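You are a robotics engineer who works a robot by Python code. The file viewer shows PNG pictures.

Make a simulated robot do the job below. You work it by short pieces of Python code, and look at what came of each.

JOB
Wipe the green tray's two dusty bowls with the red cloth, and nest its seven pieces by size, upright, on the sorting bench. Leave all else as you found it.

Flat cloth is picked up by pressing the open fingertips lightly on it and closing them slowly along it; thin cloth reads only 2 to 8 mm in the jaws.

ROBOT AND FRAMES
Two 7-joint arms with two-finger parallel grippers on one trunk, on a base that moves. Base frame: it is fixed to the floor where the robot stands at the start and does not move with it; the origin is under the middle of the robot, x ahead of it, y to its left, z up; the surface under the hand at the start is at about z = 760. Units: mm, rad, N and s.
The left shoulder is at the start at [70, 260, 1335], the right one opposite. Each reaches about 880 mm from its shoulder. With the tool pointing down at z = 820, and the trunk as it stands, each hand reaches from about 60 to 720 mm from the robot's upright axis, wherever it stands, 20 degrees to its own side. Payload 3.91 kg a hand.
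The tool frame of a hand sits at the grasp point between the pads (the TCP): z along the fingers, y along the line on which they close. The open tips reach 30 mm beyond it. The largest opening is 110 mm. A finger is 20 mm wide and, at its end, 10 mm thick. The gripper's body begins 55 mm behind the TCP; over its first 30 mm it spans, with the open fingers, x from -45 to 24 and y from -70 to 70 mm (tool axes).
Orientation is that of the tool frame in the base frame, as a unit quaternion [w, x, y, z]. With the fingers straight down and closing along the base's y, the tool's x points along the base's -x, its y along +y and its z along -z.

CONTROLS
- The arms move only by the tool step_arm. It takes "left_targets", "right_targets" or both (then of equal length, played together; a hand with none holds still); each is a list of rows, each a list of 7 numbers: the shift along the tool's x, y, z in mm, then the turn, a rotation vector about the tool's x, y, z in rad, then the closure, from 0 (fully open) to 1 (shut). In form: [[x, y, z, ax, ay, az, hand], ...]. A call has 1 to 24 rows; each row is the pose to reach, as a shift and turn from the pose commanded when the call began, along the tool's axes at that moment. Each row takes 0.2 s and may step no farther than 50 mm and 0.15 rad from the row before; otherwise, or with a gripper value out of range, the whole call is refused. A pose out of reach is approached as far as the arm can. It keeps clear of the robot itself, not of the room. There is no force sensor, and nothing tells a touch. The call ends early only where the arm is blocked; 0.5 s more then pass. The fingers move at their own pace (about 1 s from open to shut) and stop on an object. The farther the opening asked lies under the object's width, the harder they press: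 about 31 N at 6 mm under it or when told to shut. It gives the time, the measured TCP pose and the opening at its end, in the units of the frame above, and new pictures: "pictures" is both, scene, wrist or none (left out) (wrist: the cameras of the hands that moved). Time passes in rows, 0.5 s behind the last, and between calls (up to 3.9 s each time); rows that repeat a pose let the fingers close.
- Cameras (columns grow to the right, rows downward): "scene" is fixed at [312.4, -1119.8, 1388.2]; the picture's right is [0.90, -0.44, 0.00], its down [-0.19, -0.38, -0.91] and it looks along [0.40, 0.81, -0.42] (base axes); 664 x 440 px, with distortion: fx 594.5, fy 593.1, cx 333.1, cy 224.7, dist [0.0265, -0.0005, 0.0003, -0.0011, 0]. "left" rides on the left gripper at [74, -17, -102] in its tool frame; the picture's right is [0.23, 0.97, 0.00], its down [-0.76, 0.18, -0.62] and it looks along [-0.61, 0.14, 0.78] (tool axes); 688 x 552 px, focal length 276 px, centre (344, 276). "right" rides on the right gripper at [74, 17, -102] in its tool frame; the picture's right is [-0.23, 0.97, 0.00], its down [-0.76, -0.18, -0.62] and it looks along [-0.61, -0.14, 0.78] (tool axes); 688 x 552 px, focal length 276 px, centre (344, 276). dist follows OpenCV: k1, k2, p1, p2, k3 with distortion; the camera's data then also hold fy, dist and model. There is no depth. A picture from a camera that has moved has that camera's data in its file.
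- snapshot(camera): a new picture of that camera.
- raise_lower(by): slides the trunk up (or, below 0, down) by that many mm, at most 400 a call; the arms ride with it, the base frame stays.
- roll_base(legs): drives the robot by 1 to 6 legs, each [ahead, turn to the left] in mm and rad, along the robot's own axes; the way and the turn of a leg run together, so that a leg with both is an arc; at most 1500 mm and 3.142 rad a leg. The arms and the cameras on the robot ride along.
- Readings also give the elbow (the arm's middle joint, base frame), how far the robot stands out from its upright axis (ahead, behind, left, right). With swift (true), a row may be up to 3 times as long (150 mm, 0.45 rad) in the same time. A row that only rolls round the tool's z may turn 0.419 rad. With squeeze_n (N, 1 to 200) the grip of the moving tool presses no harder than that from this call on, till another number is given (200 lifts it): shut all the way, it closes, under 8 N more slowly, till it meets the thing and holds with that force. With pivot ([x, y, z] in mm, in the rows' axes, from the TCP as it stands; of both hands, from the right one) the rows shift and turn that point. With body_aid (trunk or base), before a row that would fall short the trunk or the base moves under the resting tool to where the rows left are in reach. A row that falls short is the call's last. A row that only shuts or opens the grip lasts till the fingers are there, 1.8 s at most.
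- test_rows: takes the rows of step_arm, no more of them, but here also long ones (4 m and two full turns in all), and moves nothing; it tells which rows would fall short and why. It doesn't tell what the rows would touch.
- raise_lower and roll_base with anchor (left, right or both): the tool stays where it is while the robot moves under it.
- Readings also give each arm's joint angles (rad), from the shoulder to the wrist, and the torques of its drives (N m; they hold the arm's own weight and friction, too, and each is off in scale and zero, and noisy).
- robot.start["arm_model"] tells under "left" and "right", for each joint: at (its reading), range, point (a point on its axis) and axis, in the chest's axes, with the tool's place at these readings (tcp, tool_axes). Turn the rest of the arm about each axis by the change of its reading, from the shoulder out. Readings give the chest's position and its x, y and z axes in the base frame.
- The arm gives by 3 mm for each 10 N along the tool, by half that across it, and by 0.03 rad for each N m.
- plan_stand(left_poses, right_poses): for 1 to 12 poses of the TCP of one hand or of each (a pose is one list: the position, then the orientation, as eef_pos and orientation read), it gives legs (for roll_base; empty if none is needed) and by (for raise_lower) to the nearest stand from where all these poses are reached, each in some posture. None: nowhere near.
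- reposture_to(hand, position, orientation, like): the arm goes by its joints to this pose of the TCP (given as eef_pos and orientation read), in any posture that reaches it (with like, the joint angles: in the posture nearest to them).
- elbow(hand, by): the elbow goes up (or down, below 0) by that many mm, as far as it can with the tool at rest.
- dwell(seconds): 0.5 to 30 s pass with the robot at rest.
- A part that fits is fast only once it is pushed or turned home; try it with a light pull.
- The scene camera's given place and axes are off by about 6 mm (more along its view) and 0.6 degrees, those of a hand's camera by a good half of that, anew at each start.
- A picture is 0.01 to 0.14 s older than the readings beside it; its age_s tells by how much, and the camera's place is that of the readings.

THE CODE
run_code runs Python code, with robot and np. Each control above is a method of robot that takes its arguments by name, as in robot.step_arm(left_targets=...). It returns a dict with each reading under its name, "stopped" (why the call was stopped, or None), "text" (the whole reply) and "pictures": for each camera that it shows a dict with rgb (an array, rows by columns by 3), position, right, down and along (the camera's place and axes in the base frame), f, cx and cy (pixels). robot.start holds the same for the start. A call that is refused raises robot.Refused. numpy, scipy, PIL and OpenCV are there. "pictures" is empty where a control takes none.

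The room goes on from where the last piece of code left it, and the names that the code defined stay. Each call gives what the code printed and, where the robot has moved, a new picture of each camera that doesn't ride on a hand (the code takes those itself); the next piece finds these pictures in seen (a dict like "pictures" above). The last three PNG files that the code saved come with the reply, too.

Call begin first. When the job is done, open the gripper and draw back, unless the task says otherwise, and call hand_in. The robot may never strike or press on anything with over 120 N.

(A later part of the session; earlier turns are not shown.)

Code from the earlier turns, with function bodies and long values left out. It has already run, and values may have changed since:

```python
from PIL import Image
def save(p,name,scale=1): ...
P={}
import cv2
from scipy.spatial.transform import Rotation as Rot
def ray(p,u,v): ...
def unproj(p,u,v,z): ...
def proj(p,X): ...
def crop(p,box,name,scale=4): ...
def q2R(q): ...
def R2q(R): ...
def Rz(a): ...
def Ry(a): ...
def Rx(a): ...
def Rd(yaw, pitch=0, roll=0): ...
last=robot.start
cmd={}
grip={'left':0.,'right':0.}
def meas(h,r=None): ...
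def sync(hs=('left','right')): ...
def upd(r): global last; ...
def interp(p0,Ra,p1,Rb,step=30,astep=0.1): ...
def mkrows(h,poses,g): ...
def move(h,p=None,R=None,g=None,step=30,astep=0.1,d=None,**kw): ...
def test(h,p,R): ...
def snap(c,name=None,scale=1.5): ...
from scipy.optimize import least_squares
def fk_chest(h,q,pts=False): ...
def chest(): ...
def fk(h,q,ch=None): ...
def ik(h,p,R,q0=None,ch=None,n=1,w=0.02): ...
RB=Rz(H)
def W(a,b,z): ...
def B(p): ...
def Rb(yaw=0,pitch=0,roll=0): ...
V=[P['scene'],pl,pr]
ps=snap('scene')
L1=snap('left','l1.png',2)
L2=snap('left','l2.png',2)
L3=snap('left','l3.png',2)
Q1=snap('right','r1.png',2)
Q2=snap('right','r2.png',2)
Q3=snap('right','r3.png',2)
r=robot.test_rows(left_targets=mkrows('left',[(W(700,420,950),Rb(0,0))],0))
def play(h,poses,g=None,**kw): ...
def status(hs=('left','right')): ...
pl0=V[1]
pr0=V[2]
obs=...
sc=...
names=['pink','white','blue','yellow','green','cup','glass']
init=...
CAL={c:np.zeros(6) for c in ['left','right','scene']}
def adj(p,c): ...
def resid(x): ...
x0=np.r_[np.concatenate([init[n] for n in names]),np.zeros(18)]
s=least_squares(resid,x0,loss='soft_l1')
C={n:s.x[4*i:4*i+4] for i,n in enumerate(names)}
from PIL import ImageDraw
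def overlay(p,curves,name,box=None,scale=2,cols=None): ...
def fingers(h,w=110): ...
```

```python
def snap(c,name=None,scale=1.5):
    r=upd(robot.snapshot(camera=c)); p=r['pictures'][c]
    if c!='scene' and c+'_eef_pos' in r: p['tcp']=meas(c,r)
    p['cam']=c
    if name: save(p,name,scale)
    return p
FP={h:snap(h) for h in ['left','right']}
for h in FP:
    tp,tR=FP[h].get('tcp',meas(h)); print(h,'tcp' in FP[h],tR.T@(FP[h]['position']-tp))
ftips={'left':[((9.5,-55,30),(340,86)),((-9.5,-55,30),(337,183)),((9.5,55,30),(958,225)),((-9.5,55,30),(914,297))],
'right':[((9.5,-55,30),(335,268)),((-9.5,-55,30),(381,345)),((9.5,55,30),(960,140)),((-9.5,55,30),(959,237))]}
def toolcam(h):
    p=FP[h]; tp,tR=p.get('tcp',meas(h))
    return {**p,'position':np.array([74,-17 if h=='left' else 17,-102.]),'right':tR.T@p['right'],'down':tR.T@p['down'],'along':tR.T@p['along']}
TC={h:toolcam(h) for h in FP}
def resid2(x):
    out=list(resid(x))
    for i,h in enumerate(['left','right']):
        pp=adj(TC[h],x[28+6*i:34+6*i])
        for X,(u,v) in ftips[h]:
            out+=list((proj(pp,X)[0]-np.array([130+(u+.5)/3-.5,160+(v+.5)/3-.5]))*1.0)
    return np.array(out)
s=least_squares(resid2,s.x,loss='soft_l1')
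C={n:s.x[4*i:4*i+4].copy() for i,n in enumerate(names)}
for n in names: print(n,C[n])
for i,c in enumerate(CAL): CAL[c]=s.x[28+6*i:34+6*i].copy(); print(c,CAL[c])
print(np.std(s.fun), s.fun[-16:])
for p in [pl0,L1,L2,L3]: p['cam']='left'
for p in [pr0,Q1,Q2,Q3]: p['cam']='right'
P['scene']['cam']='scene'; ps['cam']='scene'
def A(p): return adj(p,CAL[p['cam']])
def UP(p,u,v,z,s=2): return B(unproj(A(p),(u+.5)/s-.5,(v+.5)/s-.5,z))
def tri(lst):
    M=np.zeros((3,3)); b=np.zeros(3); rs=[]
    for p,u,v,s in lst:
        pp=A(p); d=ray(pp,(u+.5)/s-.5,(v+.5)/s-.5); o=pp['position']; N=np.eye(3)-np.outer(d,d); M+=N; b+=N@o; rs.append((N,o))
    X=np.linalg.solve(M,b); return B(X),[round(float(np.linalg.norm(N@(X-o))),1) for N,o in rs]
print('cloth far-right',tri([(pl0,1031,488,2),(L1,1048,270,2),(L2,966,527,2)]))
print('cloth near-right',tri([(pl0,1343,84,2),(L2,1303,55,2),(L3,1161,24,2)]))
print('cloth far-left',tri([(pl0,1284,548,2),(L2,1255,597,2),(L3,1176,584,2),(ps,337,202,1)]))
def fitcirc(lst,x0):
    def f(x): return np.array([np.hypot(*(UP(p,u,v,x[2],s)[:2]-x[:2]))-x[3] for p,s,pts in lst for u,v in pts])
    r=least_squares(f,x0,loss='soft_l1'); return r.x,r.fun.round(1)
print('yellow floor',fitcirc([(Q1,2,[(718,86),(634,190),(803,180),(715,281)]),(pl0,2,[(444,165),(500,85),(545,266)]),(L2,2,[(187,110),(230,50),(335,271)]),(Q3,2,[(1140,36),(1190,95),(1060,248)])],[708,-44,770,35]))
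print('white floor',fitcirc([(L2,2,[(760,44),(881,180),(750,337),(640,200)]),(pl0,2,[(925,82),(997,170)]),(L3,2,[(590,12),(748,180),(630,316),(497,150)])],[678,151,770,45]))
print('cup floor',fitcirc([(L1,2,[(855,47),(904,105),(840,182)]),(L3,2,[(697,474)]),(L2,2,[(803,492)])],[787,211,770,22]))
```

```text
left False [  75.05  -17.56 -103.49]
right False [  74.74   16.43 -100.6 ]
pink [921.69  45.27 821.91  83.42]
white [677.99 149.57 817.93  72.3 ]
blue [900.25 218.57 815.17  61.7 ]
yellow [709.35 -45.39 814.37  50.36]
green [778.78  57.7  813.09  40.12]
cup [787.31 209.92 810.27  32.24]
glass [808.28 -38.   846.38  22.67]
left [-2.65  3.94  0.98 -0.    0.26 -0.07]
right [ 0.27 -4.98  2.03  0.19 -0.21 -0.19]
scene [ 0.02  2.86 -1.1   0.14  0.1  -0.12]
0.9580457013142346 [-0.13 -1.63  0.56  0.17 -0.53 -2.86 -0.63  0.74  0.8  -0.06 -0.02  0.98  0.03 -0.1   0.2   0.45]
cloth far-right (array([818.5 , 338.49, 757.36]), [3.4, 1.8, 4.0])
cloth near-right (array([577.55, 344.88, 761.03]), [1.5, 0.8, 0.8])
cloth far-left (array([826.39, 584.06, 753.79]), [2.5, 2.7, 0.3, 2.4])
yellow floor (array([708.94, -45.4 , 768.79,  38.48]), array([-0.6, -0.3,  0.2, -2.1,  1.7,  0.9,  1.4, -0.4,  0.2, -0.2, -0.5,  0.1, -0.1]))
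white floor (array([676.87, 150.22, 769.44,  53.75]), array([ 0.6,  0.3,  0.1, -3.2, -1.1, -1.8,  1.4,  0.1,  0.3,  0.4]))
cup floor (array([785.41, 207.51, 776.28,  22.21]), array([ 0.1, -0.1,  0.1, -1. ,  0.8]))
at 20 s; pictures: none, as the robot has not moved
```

```python
r=upd(robot.elbow(hand='left',by=80)); status(); sync()
print(test('left',W(700,460,950),Rb(0,0)))
for yaw in (0,45,90,-45,-90):
  for z in (790,980):
    print(yaw,z,[(round(m,2),q) for e,m,q in ik('left',W(700,462,z),Rb(yaw),q0=last['left_joint angles'],n=3) if e<0.02])
```

```text
left B [716.74 189.66 953.7 ] err [-0.31 -0.56  0.2 ] rerr [0. 0. 0.] w 110.1 q [ 0.3  -0.13  0.06  1.59 -0.42 -1.92  0.39] elb [ 421.  211. 1075.]
right B [ 733.63 -235.75  978.4 ] err [-0.27 -0.65 -0.1 ] rerr [0. 0. 0.] w 110.0 q [ 1.45  0.45 -2.05  1.51 -1.03 -0.08  2.63] elb [ 622. -405. 1365.]
left hand would fall short: row 1 (row 1: the arm would meet the robot's body; short by 271.0 mm and 0.0 rad; another posture of the arm reaches the last pose; with body_aid the robot looks for a place from which the rows are in reach)
0 790 [(np.float64(0.7), array([ 0.42,  0.39,  0.11,  0.74, -0.74, -1.11,  0.42])), (np.float64(0.54), array([ 0.79,  0.6 , -1.33,  0.62, -0.92, -0.16,  1.47]))]
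0 980 [(np.float64(0.06), array([ 0.34,  0.2 ,  0.35,  1.55,  0.16, -1.95, -0.54])), (np.float64(0.06), array([ 0.34,  0.2 ,  0.35,  1.55,  0.16, -1.95, -0.54])), (np.float64(0.06), array([ 0.34,  0.2 ,  0.35,  1.55,  0.16, -1.95, -0.54]))]
45 790 [(np.float64(0.71), array([ 0.41,  0.38,  0.14,  0.75, -0.71, -1.13,  1.17])), (np.float64(0.48), array([ 0.64,  0.56, -0.71,  0.58, -0.98, -0.54,  1.87])), (np.float64(0.49), array([ 0.69,  0.58, -0.92,  0.58, -0.98, -0.4 ,  2.  ]))]
45 980 [(np.float64(0.06), array([ 0.34,  0.2 ,  0.35,  1.55,  0.16, -1.95,  0.25])), (np.float64(0.06), array([ 0.34,  0.2 ,  0.35,  1.55,  0.16, -1.95,  0.25]))]
90 790 [(np.float64(0.69), array([ 0.37,  0.29,  0.3 ,  0.83, -0.47, -1.25,  1.64])), (np.float64(0.3), array([ 1.01,  0.6 , -2.12,  0.79, -0.62,  0.18, -2.71]))]
90 980 [(np.float64(0.06), array([ 0.34,  0.2 ,  0.34,  1.55,  0.18, -1.95,  1.03])), (np.float64(0.4), array([ 1.4 ,  0.93, -1.98,  1.46, -1.02, -0.04, -2.6 ])), (np.float64(0.36), array([ 1.46, -0.04,  2.1 ,  1.46,  1.03, -0.05, -1.43]))]
-45 790 [(np.float64(0.7), array([ 0.42,  0.39,  0.11,  0.74, -0.74, -1.11, -0.36])), (np.float64(0.58), array([ 0.48,  0.47, -0.14,  0.65, -0.89, -0.93, -0.1 ])), (np.float64(0.67), array([ 0.37,  0.27,  0.33,  0.85, -0.41, -1.26, -0.79]))]
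-45 980 [(np.float64(0.06), array([ 0.34,  0.19,  0.37,  1.55,  0.12, -1.94, -1.3 ])), (np.float64(0.38), array([ 1.32,  0.95, -1.84,  1.44, -1.09, -0.08,  1.29])), (np.float64(0.06), array([ 0.34,  0.19,  0.37,  1.55,  0.12, -1.94, -1.3 ]))]
-90 790 [(np.float64(0.69), array([ 0.42,  0.4 ,  0.09,  0.73, -0.76, -1.09, -1.12])), (np.float64(0.52), array([ 0.96,  0.12,  1.97,  0.64,  0.91, -0.13,  2.32])), (np.float64(0.53), array([ 0.78,  0.6 , -1.29,  0.62, -0.93, -0.19, -0.13]))]
-90 980 [(np.float64(0.06), array([ 0.36,  0.14,  0.49,  1.55, -0.15, -1.95, -1.93])), (np.float64(0.37), array([ 1.47, -0.03,  2.12,  1.46,  1.01, -0.04,  1.71]))]
at 21 s; pictures: scene
```

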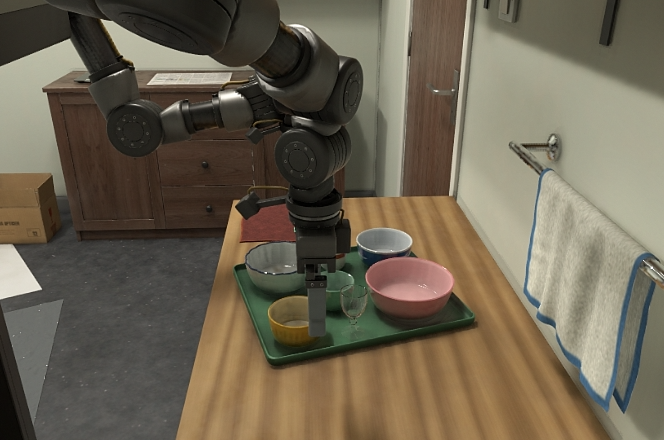

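```python
def repost(h,p,R,like=None):
    kw={} if like is None else {'like':[float(x) for x in like]}
    r=upd(robot.reposture_to(hand=h,position=[float(x) for x in p],orientation=R2q(R),**kw))
    for k in r:
        if k not in robot.start: print('  note:',k,r[k])
    sync(); return r
move('left',W(740,170,980))
repost('left',W(700,462,1000),Rb(0),[1.35,0.93,-1.9,1.45,-1.05,-0.06,2.1]); status()
L4=snap('left','left.png',2); S1=snap('scene')
```

```text
left B [ 701.51  463.45 1000.4 ] err [0. 0. 0.] rerr [0. 0. 0.] w 110.1 q [ 1.37  0.98 -1.82  1.51 -1.14 -0.08  2.1 ] elb [ 509.  554. 1368.]
right B [ 733.71 -235.18  978.7 ] err [0. 0. 0.] rerr [0. 0. 0.] w 110.0 q [ 1.45  0.45 -2.05  1.52 -1.04 -0.08  2.63] elb [ 624. -405. 1361.]
at 25 s; pictures: scene, left.png
```

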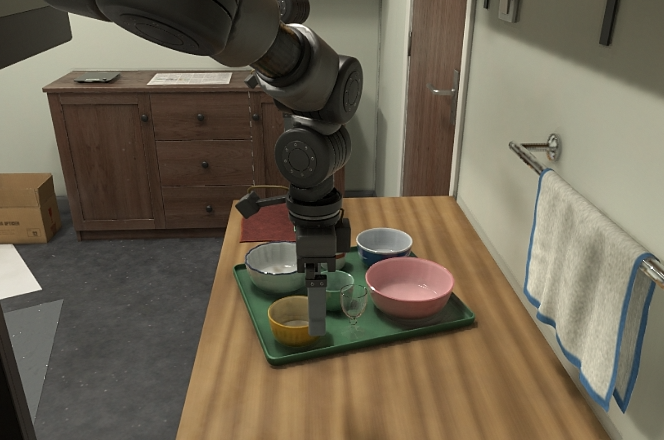

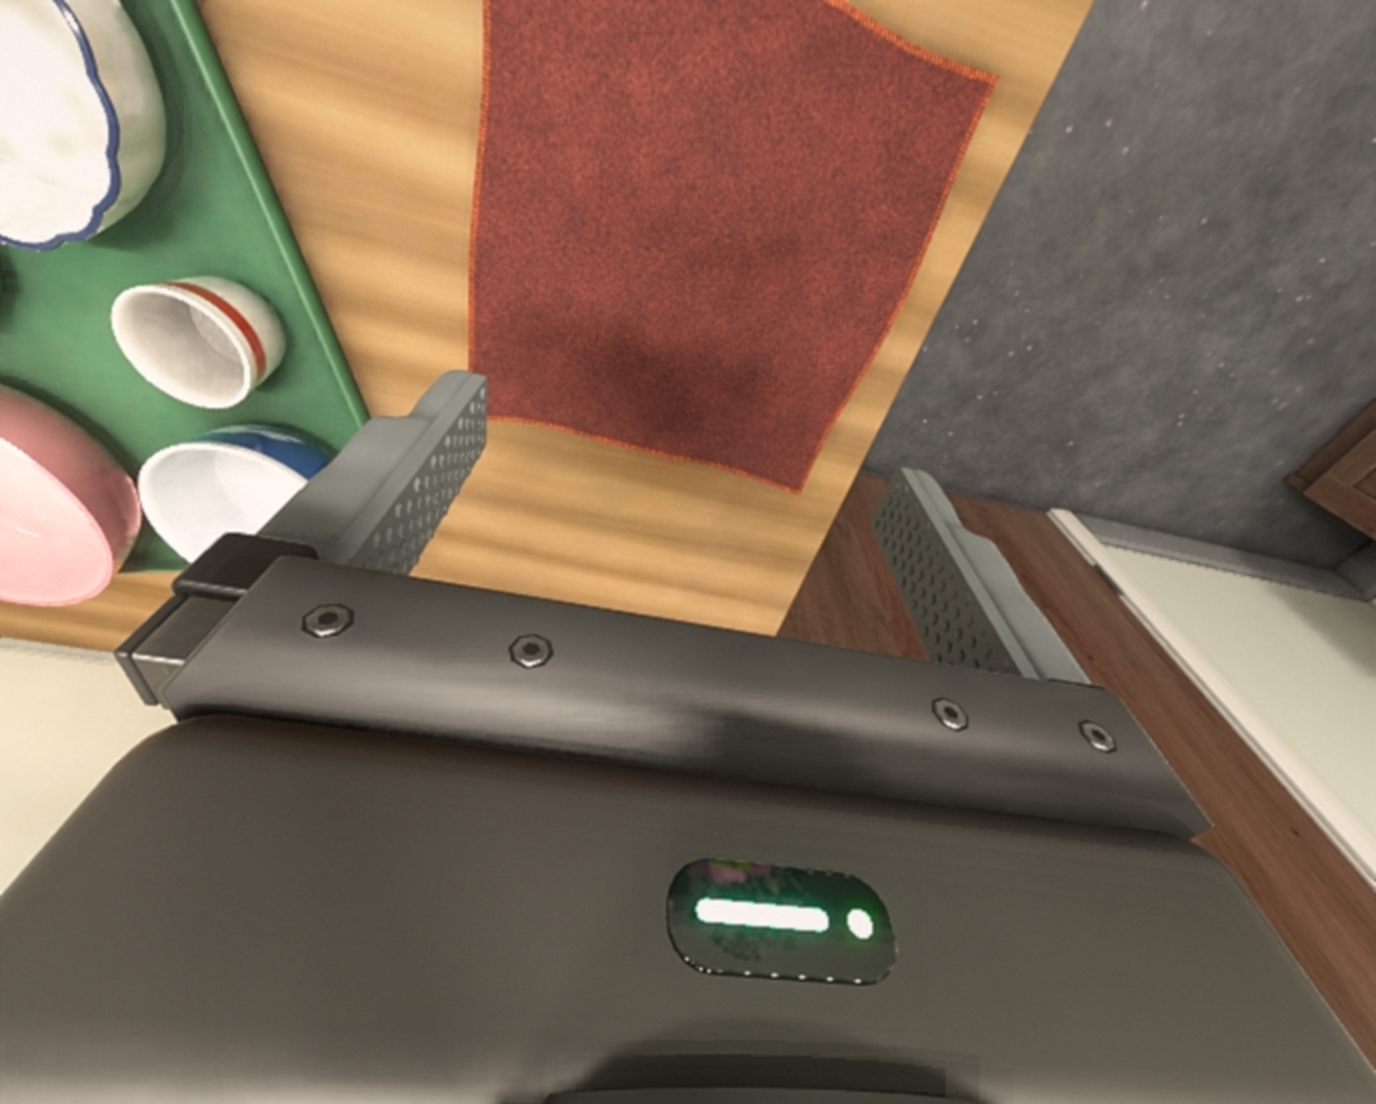

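```python
def rect(p,a,b,z,half,res=3):
    n=int(2*half*res); g=(np.arange(n)+.5)/res-half
    aa,bb=np.meshgrid(a-g,b-g,indexing='ij')  # up = +a, left = +b
    X=np.stack([aa.ravel(),bb.ravel(),np.full(aa.size,z)],1)@RB.T
    uv=proj(A(p),X).astype(np.float32)
    return cv2.remap(np.asarray(p['rgb']).astype(np.uint8),uv[:,0].reshape(n,n),uv[:,1].reshape(n,n),cv2.INTER_CUBIC)
def sheet(ims,name,cols=3):
    h=max(i.shape[0] for i in ims); w=max(i.shape[1] for i in ims); rows=(len(ims)+cols-1)//cols
    out=np.zeros((rows*h,cols*w,3),np.uint8)
    for k,i in enumerate(ims): out[(k//cols)*h:(k//cols)*h+i.shape[0],(k%cols)*w:(k%cols)*w+i.shape[1]]=i
    Image.fromarray(out).save(name)
ims=[]
for p,n,hf in [(L2,'white',70),(L3,'white',70),(Q1,'yellow',50),(pl0,'yellow',50),(L1,'blue',60),(Q2,'green',40),(pl0,'green',40),(L1,'cup',32),(L1,'pink',80)]:
    ims.append(rect(p,C[n][0],C[n][1],769,hf,200/hf))
sheet(ims,'a.png')
print(UP(L4,998,77,760),UP(L4,800,492,760),UP(L4,470,370,760),UP(L4,1090,0,760),UP(L4,777,635,760))
print(tri([(L4,800,492,2),(pl0,1284,548,2),(L2,1255,597,2),(L3,1176,584,2)]))
Image.fromarray(rect(ps,800,150,760,480,1.2)).save('b.png')
```

```text
[583.94 581.41 760.  ] [822.43 572.2  760.  ] [785.63 338.52 760.  ] [551.48 606.18 760.  ] [970.1  605.73 760.  ]
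(array([822.06, 571.66, 762.6 ]), [1.0, 3.1, 2.2, 0.6])
at 25 s; pictures: a.png, b.png
```

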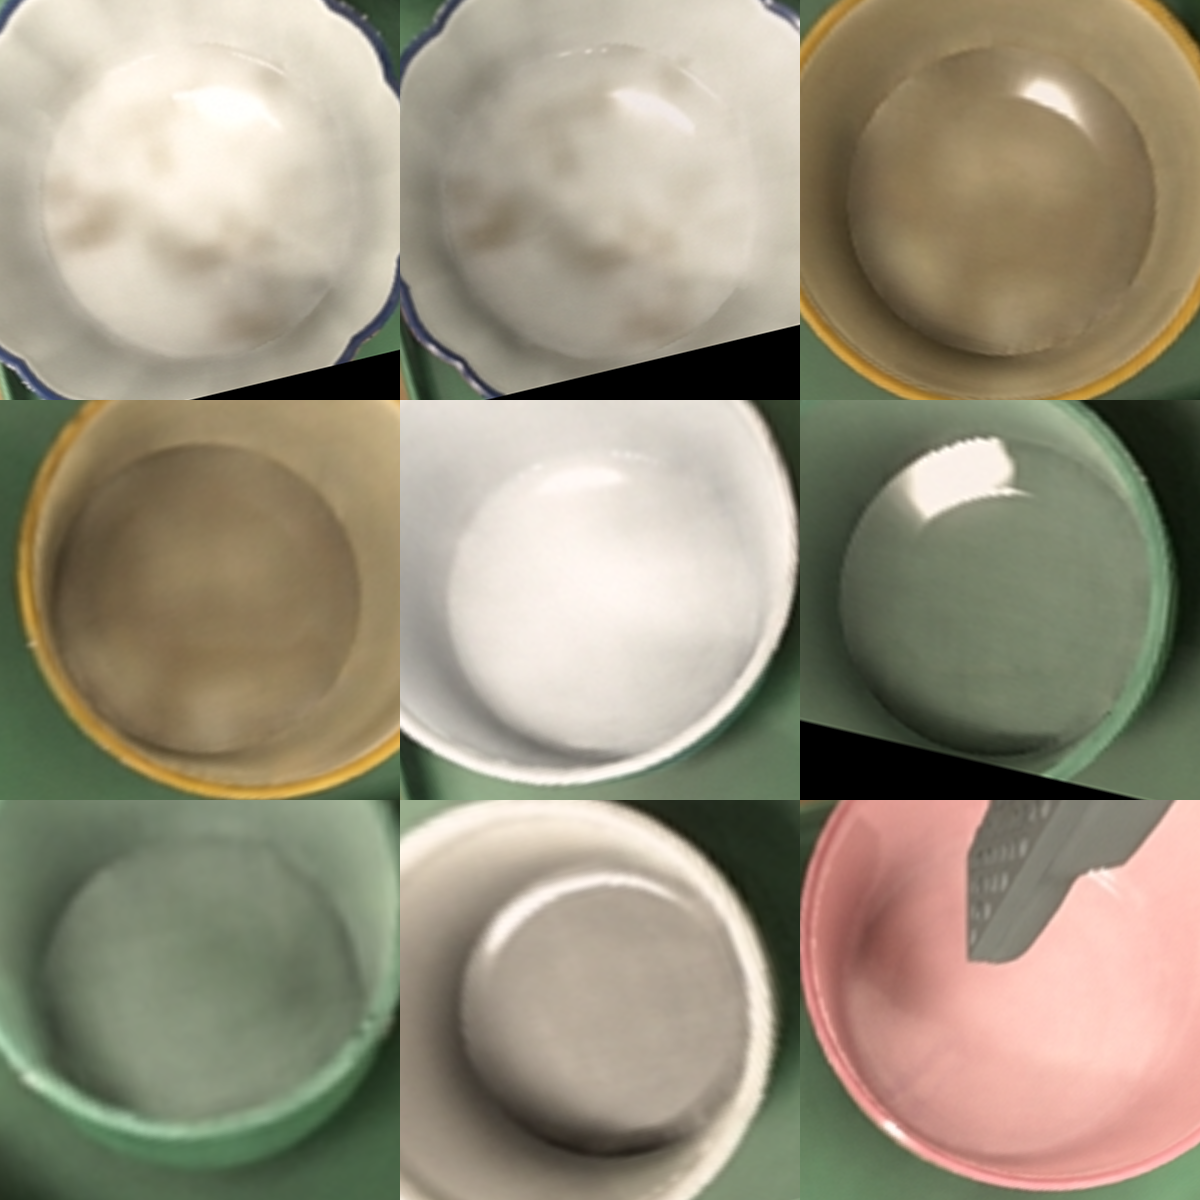

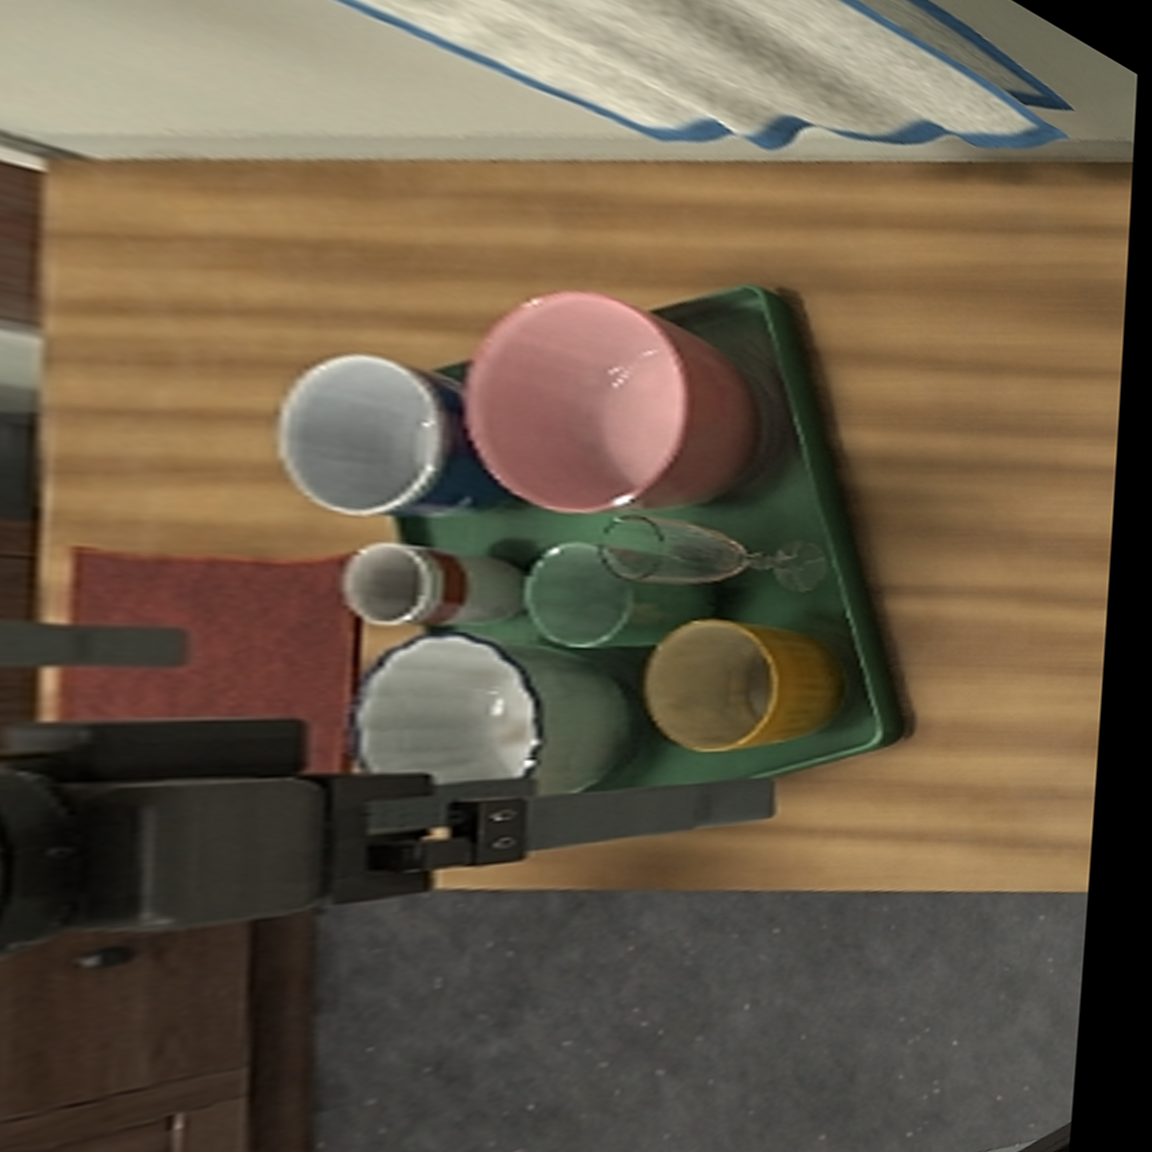

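```python
sync()
def goto(h,p,R=None,g=None,fix=True,**kw):
    # free-air move: start from the measured pose so errors do not pile up
    sync([h]); return move(h,p,R,g,**kw)
goto('right',W(470,-300,1020),Rb(0))
goto('left',W(700,459,850),Rb(0)); status()
goto('left',W(700,459,802),Rb(0),step=15); status(['left'])
L5=snap('left','left.png',1.5)
```

```text
note: right hand out of reach, approached as far as the arm can row 8 (row 8: joint 5, 7 at its end (1 is at the shoulder); short by 10.0 mm and 0.0 rad)
Traceback (most recent call last):
  File "code19", line 6, in <module>
    goto('right',W(470,-300,1020),Rb(0))
    ~~~~^^^^^^^^^^^^^^^^^^^^^^^^^^^^^^^^
  File "code19", line 5, in goto
    sync([h]); return move(h,p,R,g,**kw)
                      ~~~~^^^^^^^^^^^^^^
  File "code3", line 54, in move
    return play(h,interp(p0,Ra,p,R,step,astep),g,**kw)
  File "code13", line 13, in play
    sync([h]); raise RuntimeError('move ended early at '+str(B(cmd[h][0])))
               ^^^^^^^^^^^^^^^^^^^^^^^^^^^^^^^^^^^^^^^^^^^^^^^^^^^^^^^^^^^^
RuntimeError: move ended early at [ 532.98 -287.56 1008.4 ]
at 28 s; pictures: scene
```

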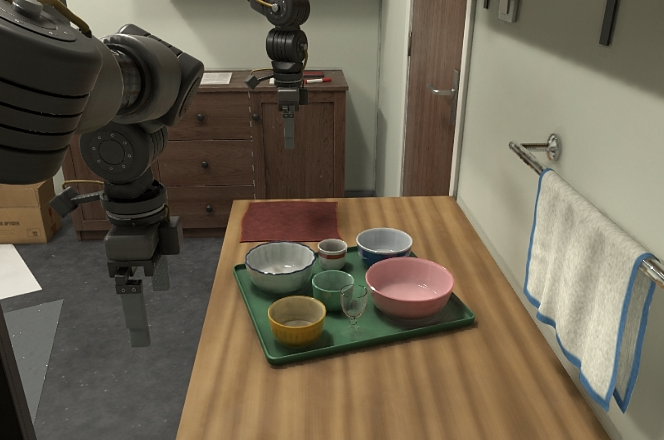

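```python
S0=snap('scene')
goto('left',W(700,459,850),Rb(0)); status(['left'])
goto('left',W(700,459,802),Rb(0),step=15); status(['left'])
def jac(h):
    q=np.array(last[h+'_joint angles']); p,R,_=fk(h,q); J=np.zeros((6,7))
    for i in range(7):
        dq=q.copy(); dq[i]+=1e-4; p2,R2,_=fk(h,dq)
        J[:3,i]=(p2-p)/1e-4/1000; J[3:,i]=Rot.from_matrix(R2@R.T).as_rotvec()/1e-4
    return J
def tq(h): return np.array(last[h+'_joint torques'])
def probe(h,d,n,**kw):
    J=jac(h); t0=None
    for k in range(n):
        move(h,d=d,**kw); t=tq(h)
        if t0 is None: t0=t
        F=np.linalg.lstsq(J[:3].T,t-t0,rcond=None)[0]
        print('cmd',B(cmd[h][0]),'meas',B(meas(h)[0]),'err',B(meas(h)[0]-cmd[h][0]),'F',B(F).round(1),'tq',t)
probe('left',[0,0,-1.5],8)
```

```text
left B [699.88 457.92 851.9 ] err [-0.12 -1.08  1.9 ] rerr [-0.11 -0.02  0.04] w 110.1 q [ 1.07  0.78 -1.88  1.1  -0.83 -0.04  1.95] elb [ 531.  498. 1278.]
left B [699.88 458.46 798.4 ] err [-0.12 -0.54 -3.6 ] rerr [0.2  0.16 0.04] w 110.1 q [ 0.97  0.65 -1.89  0.85 -0.75  0.05  1.87] elb [ 536.  462. 1235.]
cmd [700.  459.  800.5] meas [700.12 456.83 797.7 ] err [ 0.12 -2.17 -2.8 ] F [0. 0. 0.] tq [14.14  5.27  4.55 -0.9   0.06  0.    0.08]
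cmd [700. 459. 799.] meas [700.68 459.66 796.3 ] err [ 0.68  0.66 -2.7 ] F [-0.9 -1.1  2.6] tq [14.44  5.26  5.45 -0.22  0.08  0.08 -0.07]
cmd [700.  459.  797.5] meas [699.45 458.72 795.5 ] err [-0.55 -0.28 -2.  ] F [ 1.3 -0.4 -0.6] tq [14.56  4.64  5.31 -1.22  0.09  0.12 -0.09]
cmd [700. 459. 796.] meas [699.68 459.46 793.3 ] err [-0.32  0.46 -2.7 ] F [-1.2 -0.1  2.9] tq [14.25  6.15  5.51 -0.59  0.01  0.03 -0.05]
cmd [700.  459.  794.5] meas [698.99 457.99 792.4 ] err [-1.01 -1.01 -2.1 ] F [-0.  -0.   0.7] tq [14.35  5.41  4.81 -0.92  0.08  0.04 -0.03]
cmd [700. 459. 793.] meas [698.95 458.08 792.1 ] err [-1.05 -0.92 -0.9 ] F [ 1.8  0.5 -4.5] tq [13.31  4.77  4.57 -1.38  0.33  0.   -0.03]
cmd [700.  459.  791.5] meas [699.05 458.12 791.9 ] err [-0.95 -0.88  0.4 ] F [ 3.2  1.1 -8.5] tq [12.45  4.43  4.3  -1.9   0.49  0.07 -0.05]
cmd [700. 459. 790.] meas [700.04 459.39 793.3 ] err [0.04 0.39 3.3 ] F [ 0.3 -0.5 -7.8] tq [10.78  4.27  4.37 -0.17  0.32 -0.12  0.08]
at 35 s; pictures: scene
```

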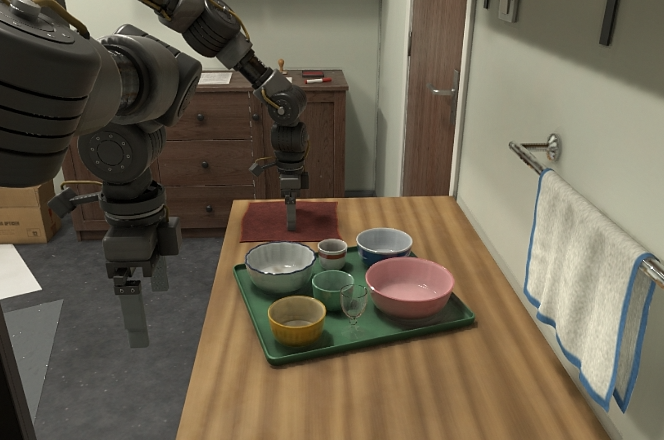

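```python
move('left',d=[0,0,2.0]); print(tq('left'))
gs=list(np.linspace(0.05,0.6,12))
play('left',[cmd['left']]*12,gs); status(['left']); print(tq('left'))
snap('left','l1.png')
gs=list(np.linspace(0.65,1,8))+[1,1]
play('left',[cmd['left']]*10,gs); status(['left']); print(tq('left'))
snap('left','l2.png')
crop(snap('scene'),(200,130,400,280),'a.png',5)
```

```text
[12.55  4.44  3.97 -1.13  0.11  0.14 -0.08]
left B [699.67 458.7  792.4 ] err [-0.33 -0.3   0.4 ] rerr [ 0.16 -0.2  -0.07] w 41.7 q [ 0.95  0.64 -1.88  0.81 -0.73  0.06  1.86] elb [ 537.  457. 1228.]
[11.56  5.23  4.18 -1.83  0.09  0.04 -0.08]
left B [698.94 459.16 791.  ] err [-1.06  0.16 -1.  ] rerr [ 0.43 -0.38  0.04] w 7.0 q [ 0.95  0.64 -1.88  0.81 -0.73  0.05  1.86] elb [ 538.  460. 1232.]
[11.31  4.17  4.56 -0.09  0.04  0.29  0.04]
at 49 s; pictures: scene, l1.png, l2.png, a.png
```

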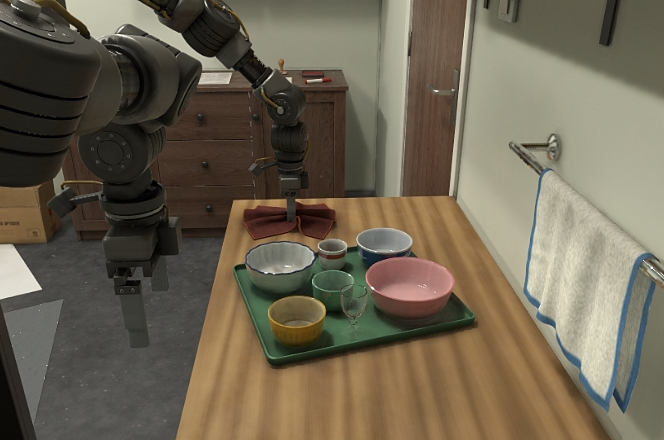

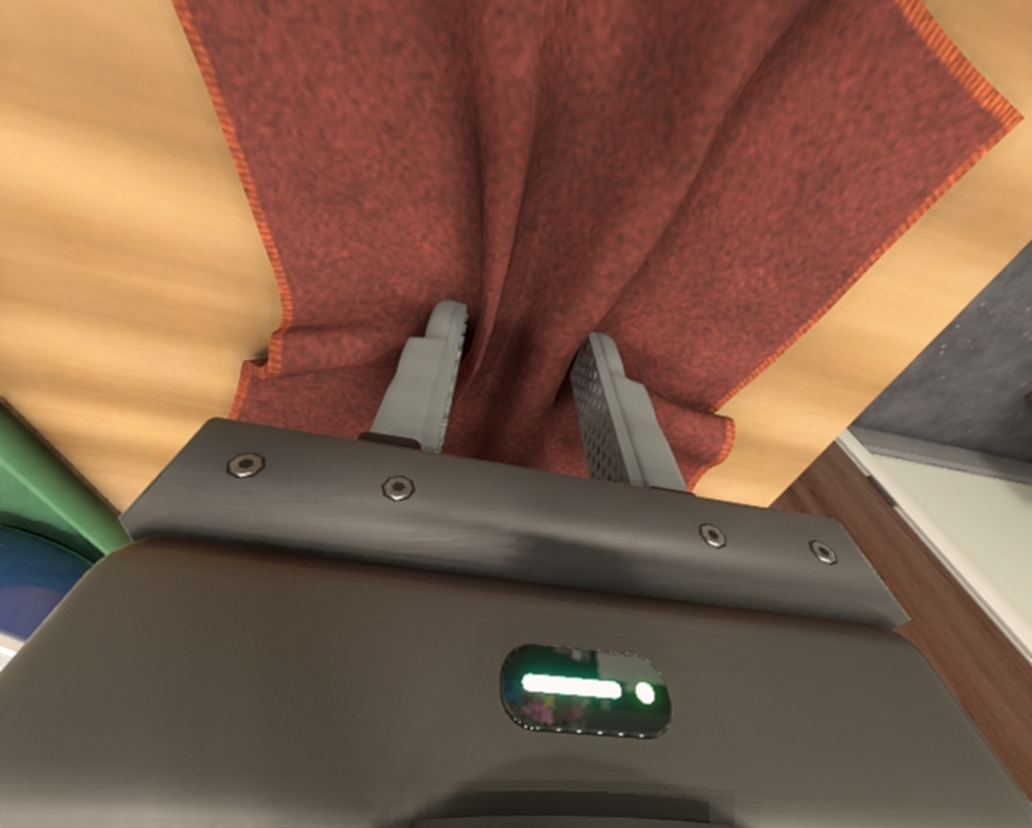

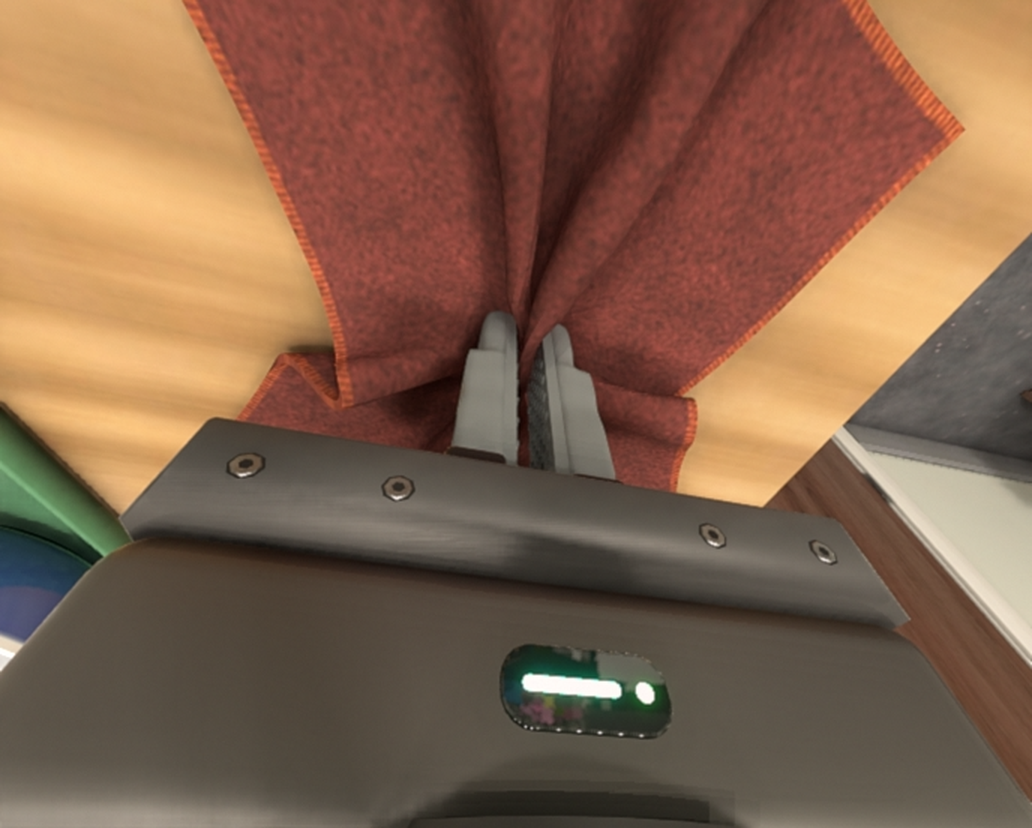

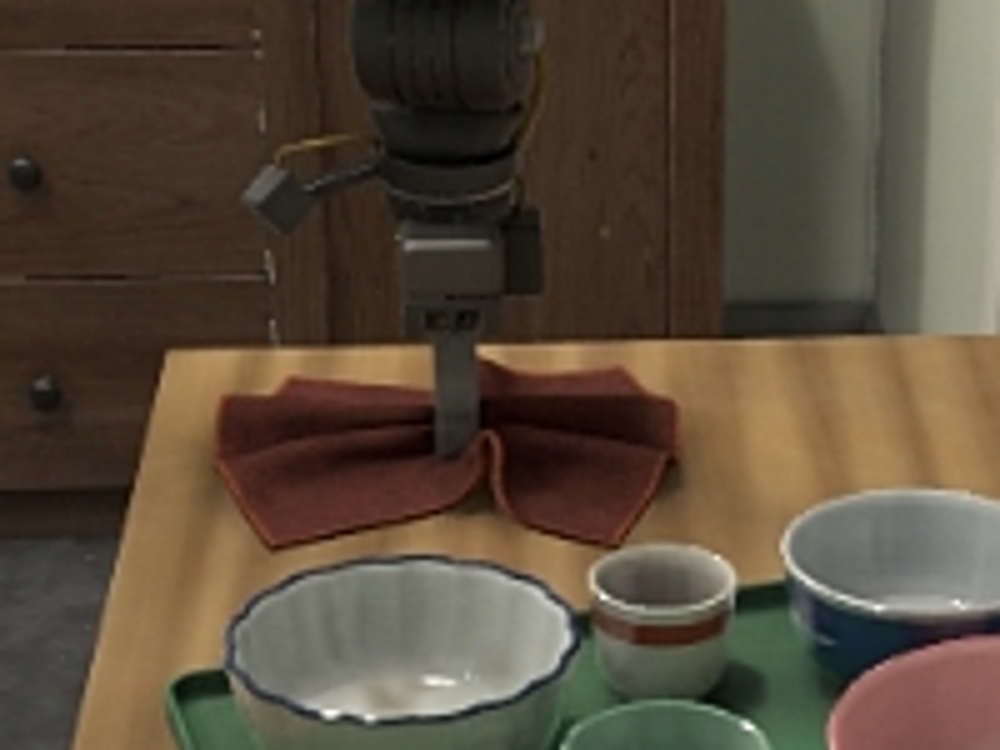

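```python
move('left',d=[0,0,60],step=15); crop(snap('scene'),(200,80,400,280),'a.png',4)
move('left',W(700,459,1000),step=25); status(['left']); print(tq('left'))
crop(snap('scene'),(200,80,400,280),'b.png',4); snap('left','l1.png')
```

```text
left B [700.59 457.78 996.5 ] err [ 0.59 -1.22 -3.5 ] rerr [ 0.4  -0.27  0.04] w 6.9 q [ 1.35  0.98 -1.81  1.51 -1.13 -0.11  2.11] elb [ 512.  551. 1364.]
[13.8   2.84  9.96  0.89 -0.12  0.12  0.08]
at 53 s; pictures: scene, a.png, b.png, l1.png
```

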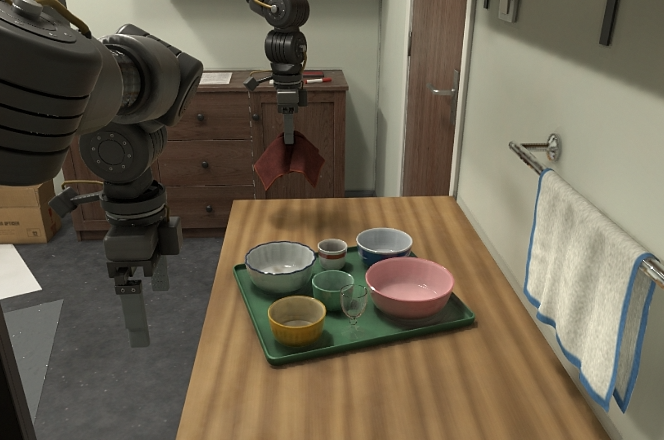

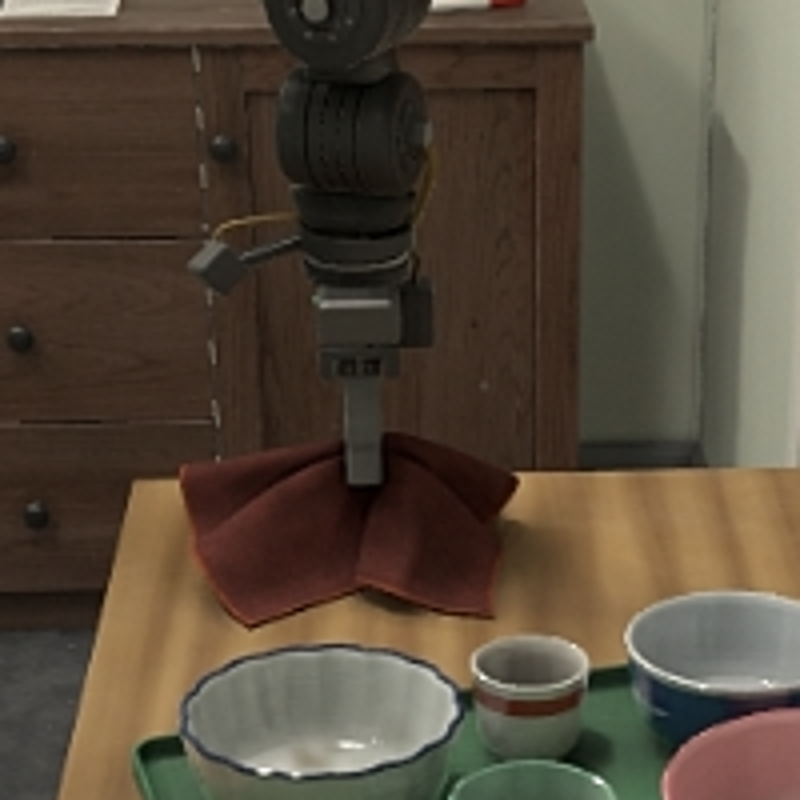

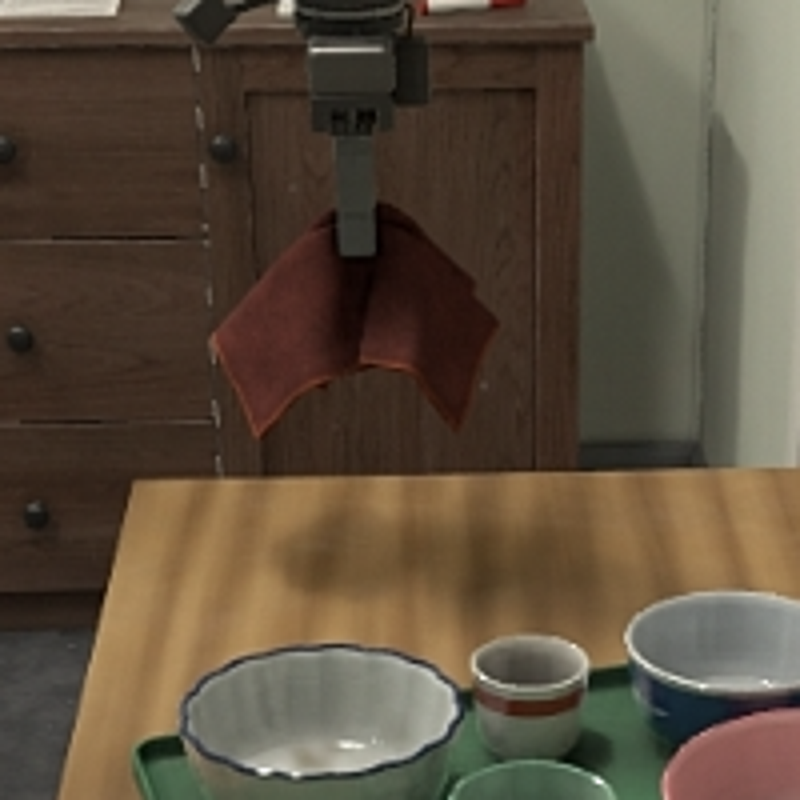

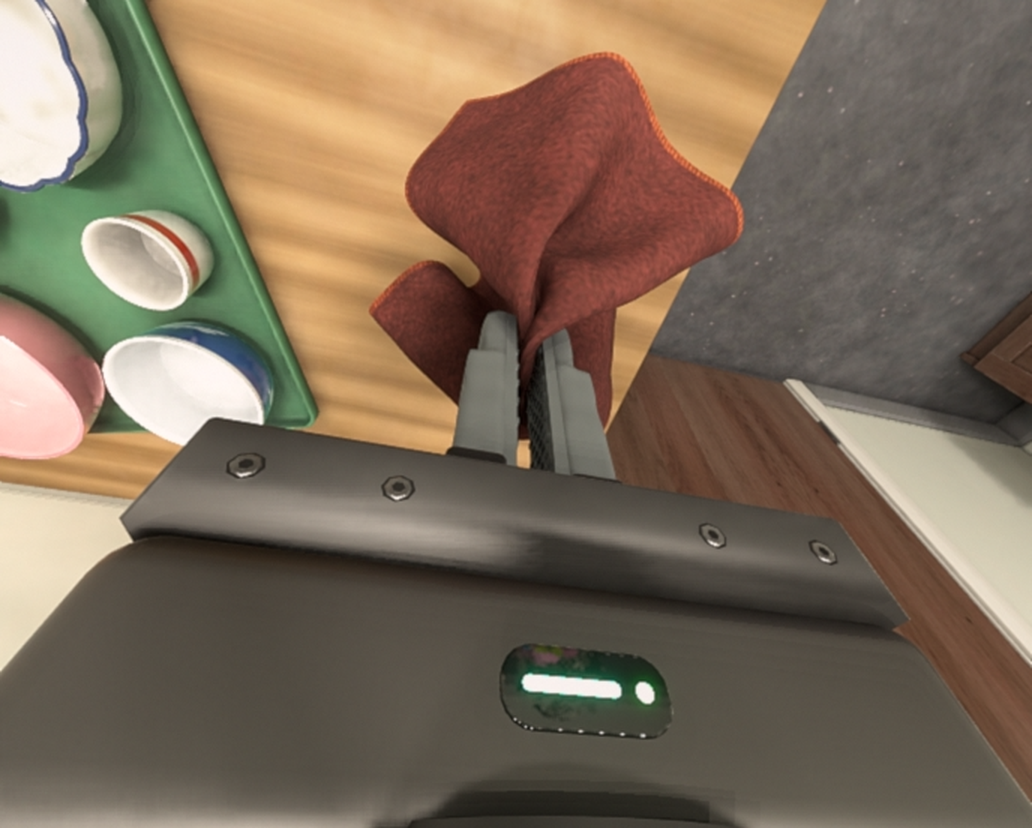

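```python
def reach(h,p,R):
    t=test(h,p,R); ok='every row is in reach' in t
    if not ok: print(t)
    return ok
p=W(678,150,1005)
if reach('left',p,Rb(-80)): move('left',p,Rb(-80),step=25,astep=0.1)
p=W(680,-130,950)
if reach('right',p,Rb(90,10)): goto('right',p,Rb(90,10))
status()
snap('left','l1.png'); snap('right','r1.png')
```

```text
left B [ 675.86  150.19 1002.1 ] err [-2.14  0.19 -2.9 ] rerr [ 0.36 -0.07 -0.04] w 6.9 q [ 1.4   0.36 -1.89  1.74 -1.23 -0.23  1.55] elb [ 636.  360. 1351.]
right B [ 678.29 -129.83  950.1 ] err [-1.71  0.17  0.1 ] rerr [-0.01  0.04  0.29] w 110.0 q [ 1.27  0.39 -1.89  1.62 -0.99 -0.23  1.16] elb [ 618. -378. 1310.]
at 63 s; pictures: scene, l1.png, r1.png
```

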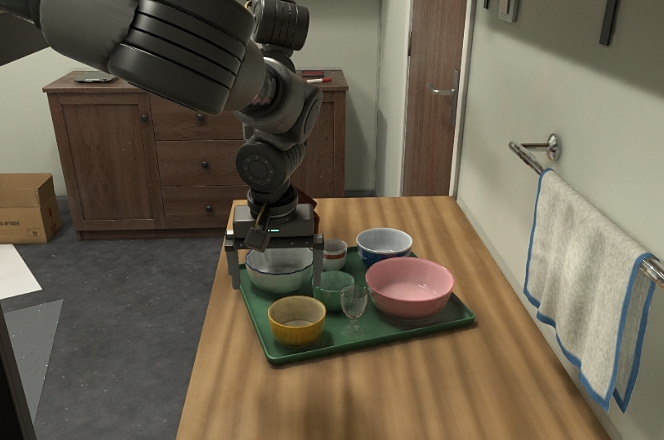

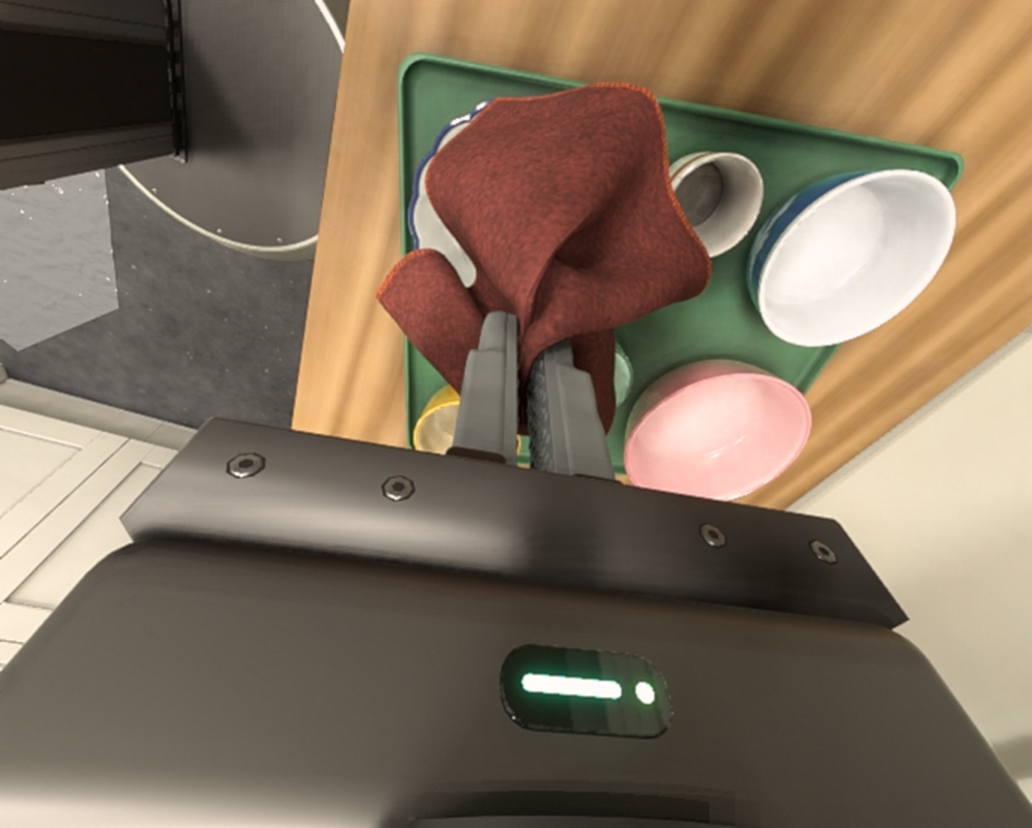

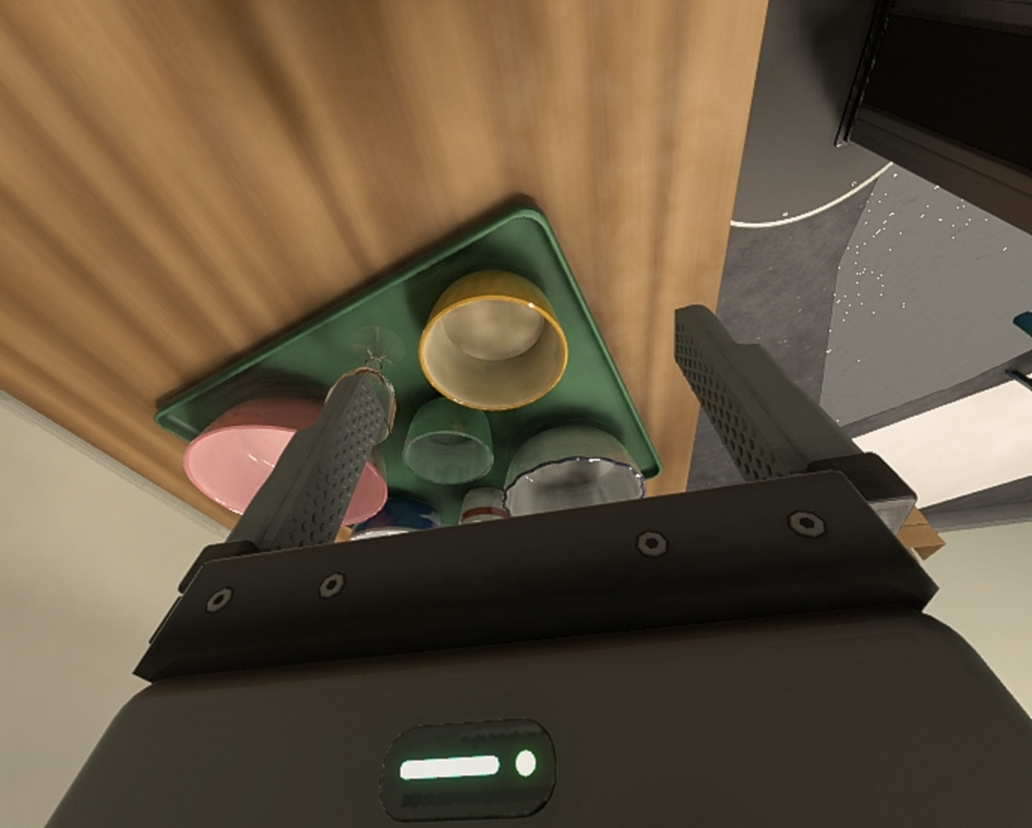

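```python
p=W(560,-70,910)
if reach('right',p,Rb(60,30)): move('right',p,Rb(60,30))
def look(tag,box=(200,150,440,370),sc=4):
    s=snap('scene'); r=snap('right'); 
    a=Image.fromarray(s['rgb'].astype(np.uint8)).crop(box); a=a.resize((int(a.width*3),int(a.height*3)),Image.BICUBIC)
    b=Image.fromarray(r['rgb'].astype(np.uint8)).crop((200,40,520,370)); b=b.resize((b.width*2,b.height*2),Image.BICUBIC)
    im=Image.new('RGB',(a.width+b.width,max(a.height,b.height))); im.paste(a,(0,0)); im.paste(b,(a.width,0)); im.save(tag+'.png')
    return s,r
sync(['left'])
move('left',W(678,150,920),Rb(-80),step=15); look('a')
move('left',W(678,150,860),step=10); look('b')
move('left',W(678,150,822),step=8); look('c'); status()
```

```text
left B [678.63 150.03 822.  ] err [0.63 0.03 0.  ] rerr [-0.15  0.21  0.12] w 6.9 q [ 1.08  0.23 -2.03  1.2  -0.88 -0.25  1.18] elb [ 604.  313. 1242.]
right B [557.52 -70.41 910.5 ] err [-2.48 -0.41  0.5 ] rerr [0.04 0.31 0.19] w 110.0 q [ 0.86  0.54 -1.83  1.96 -0.43 -0.8   1.31] elb [ 526. -431. 1197.]
at 71 s; pictures: scene, a.png, b.png, c.png
```

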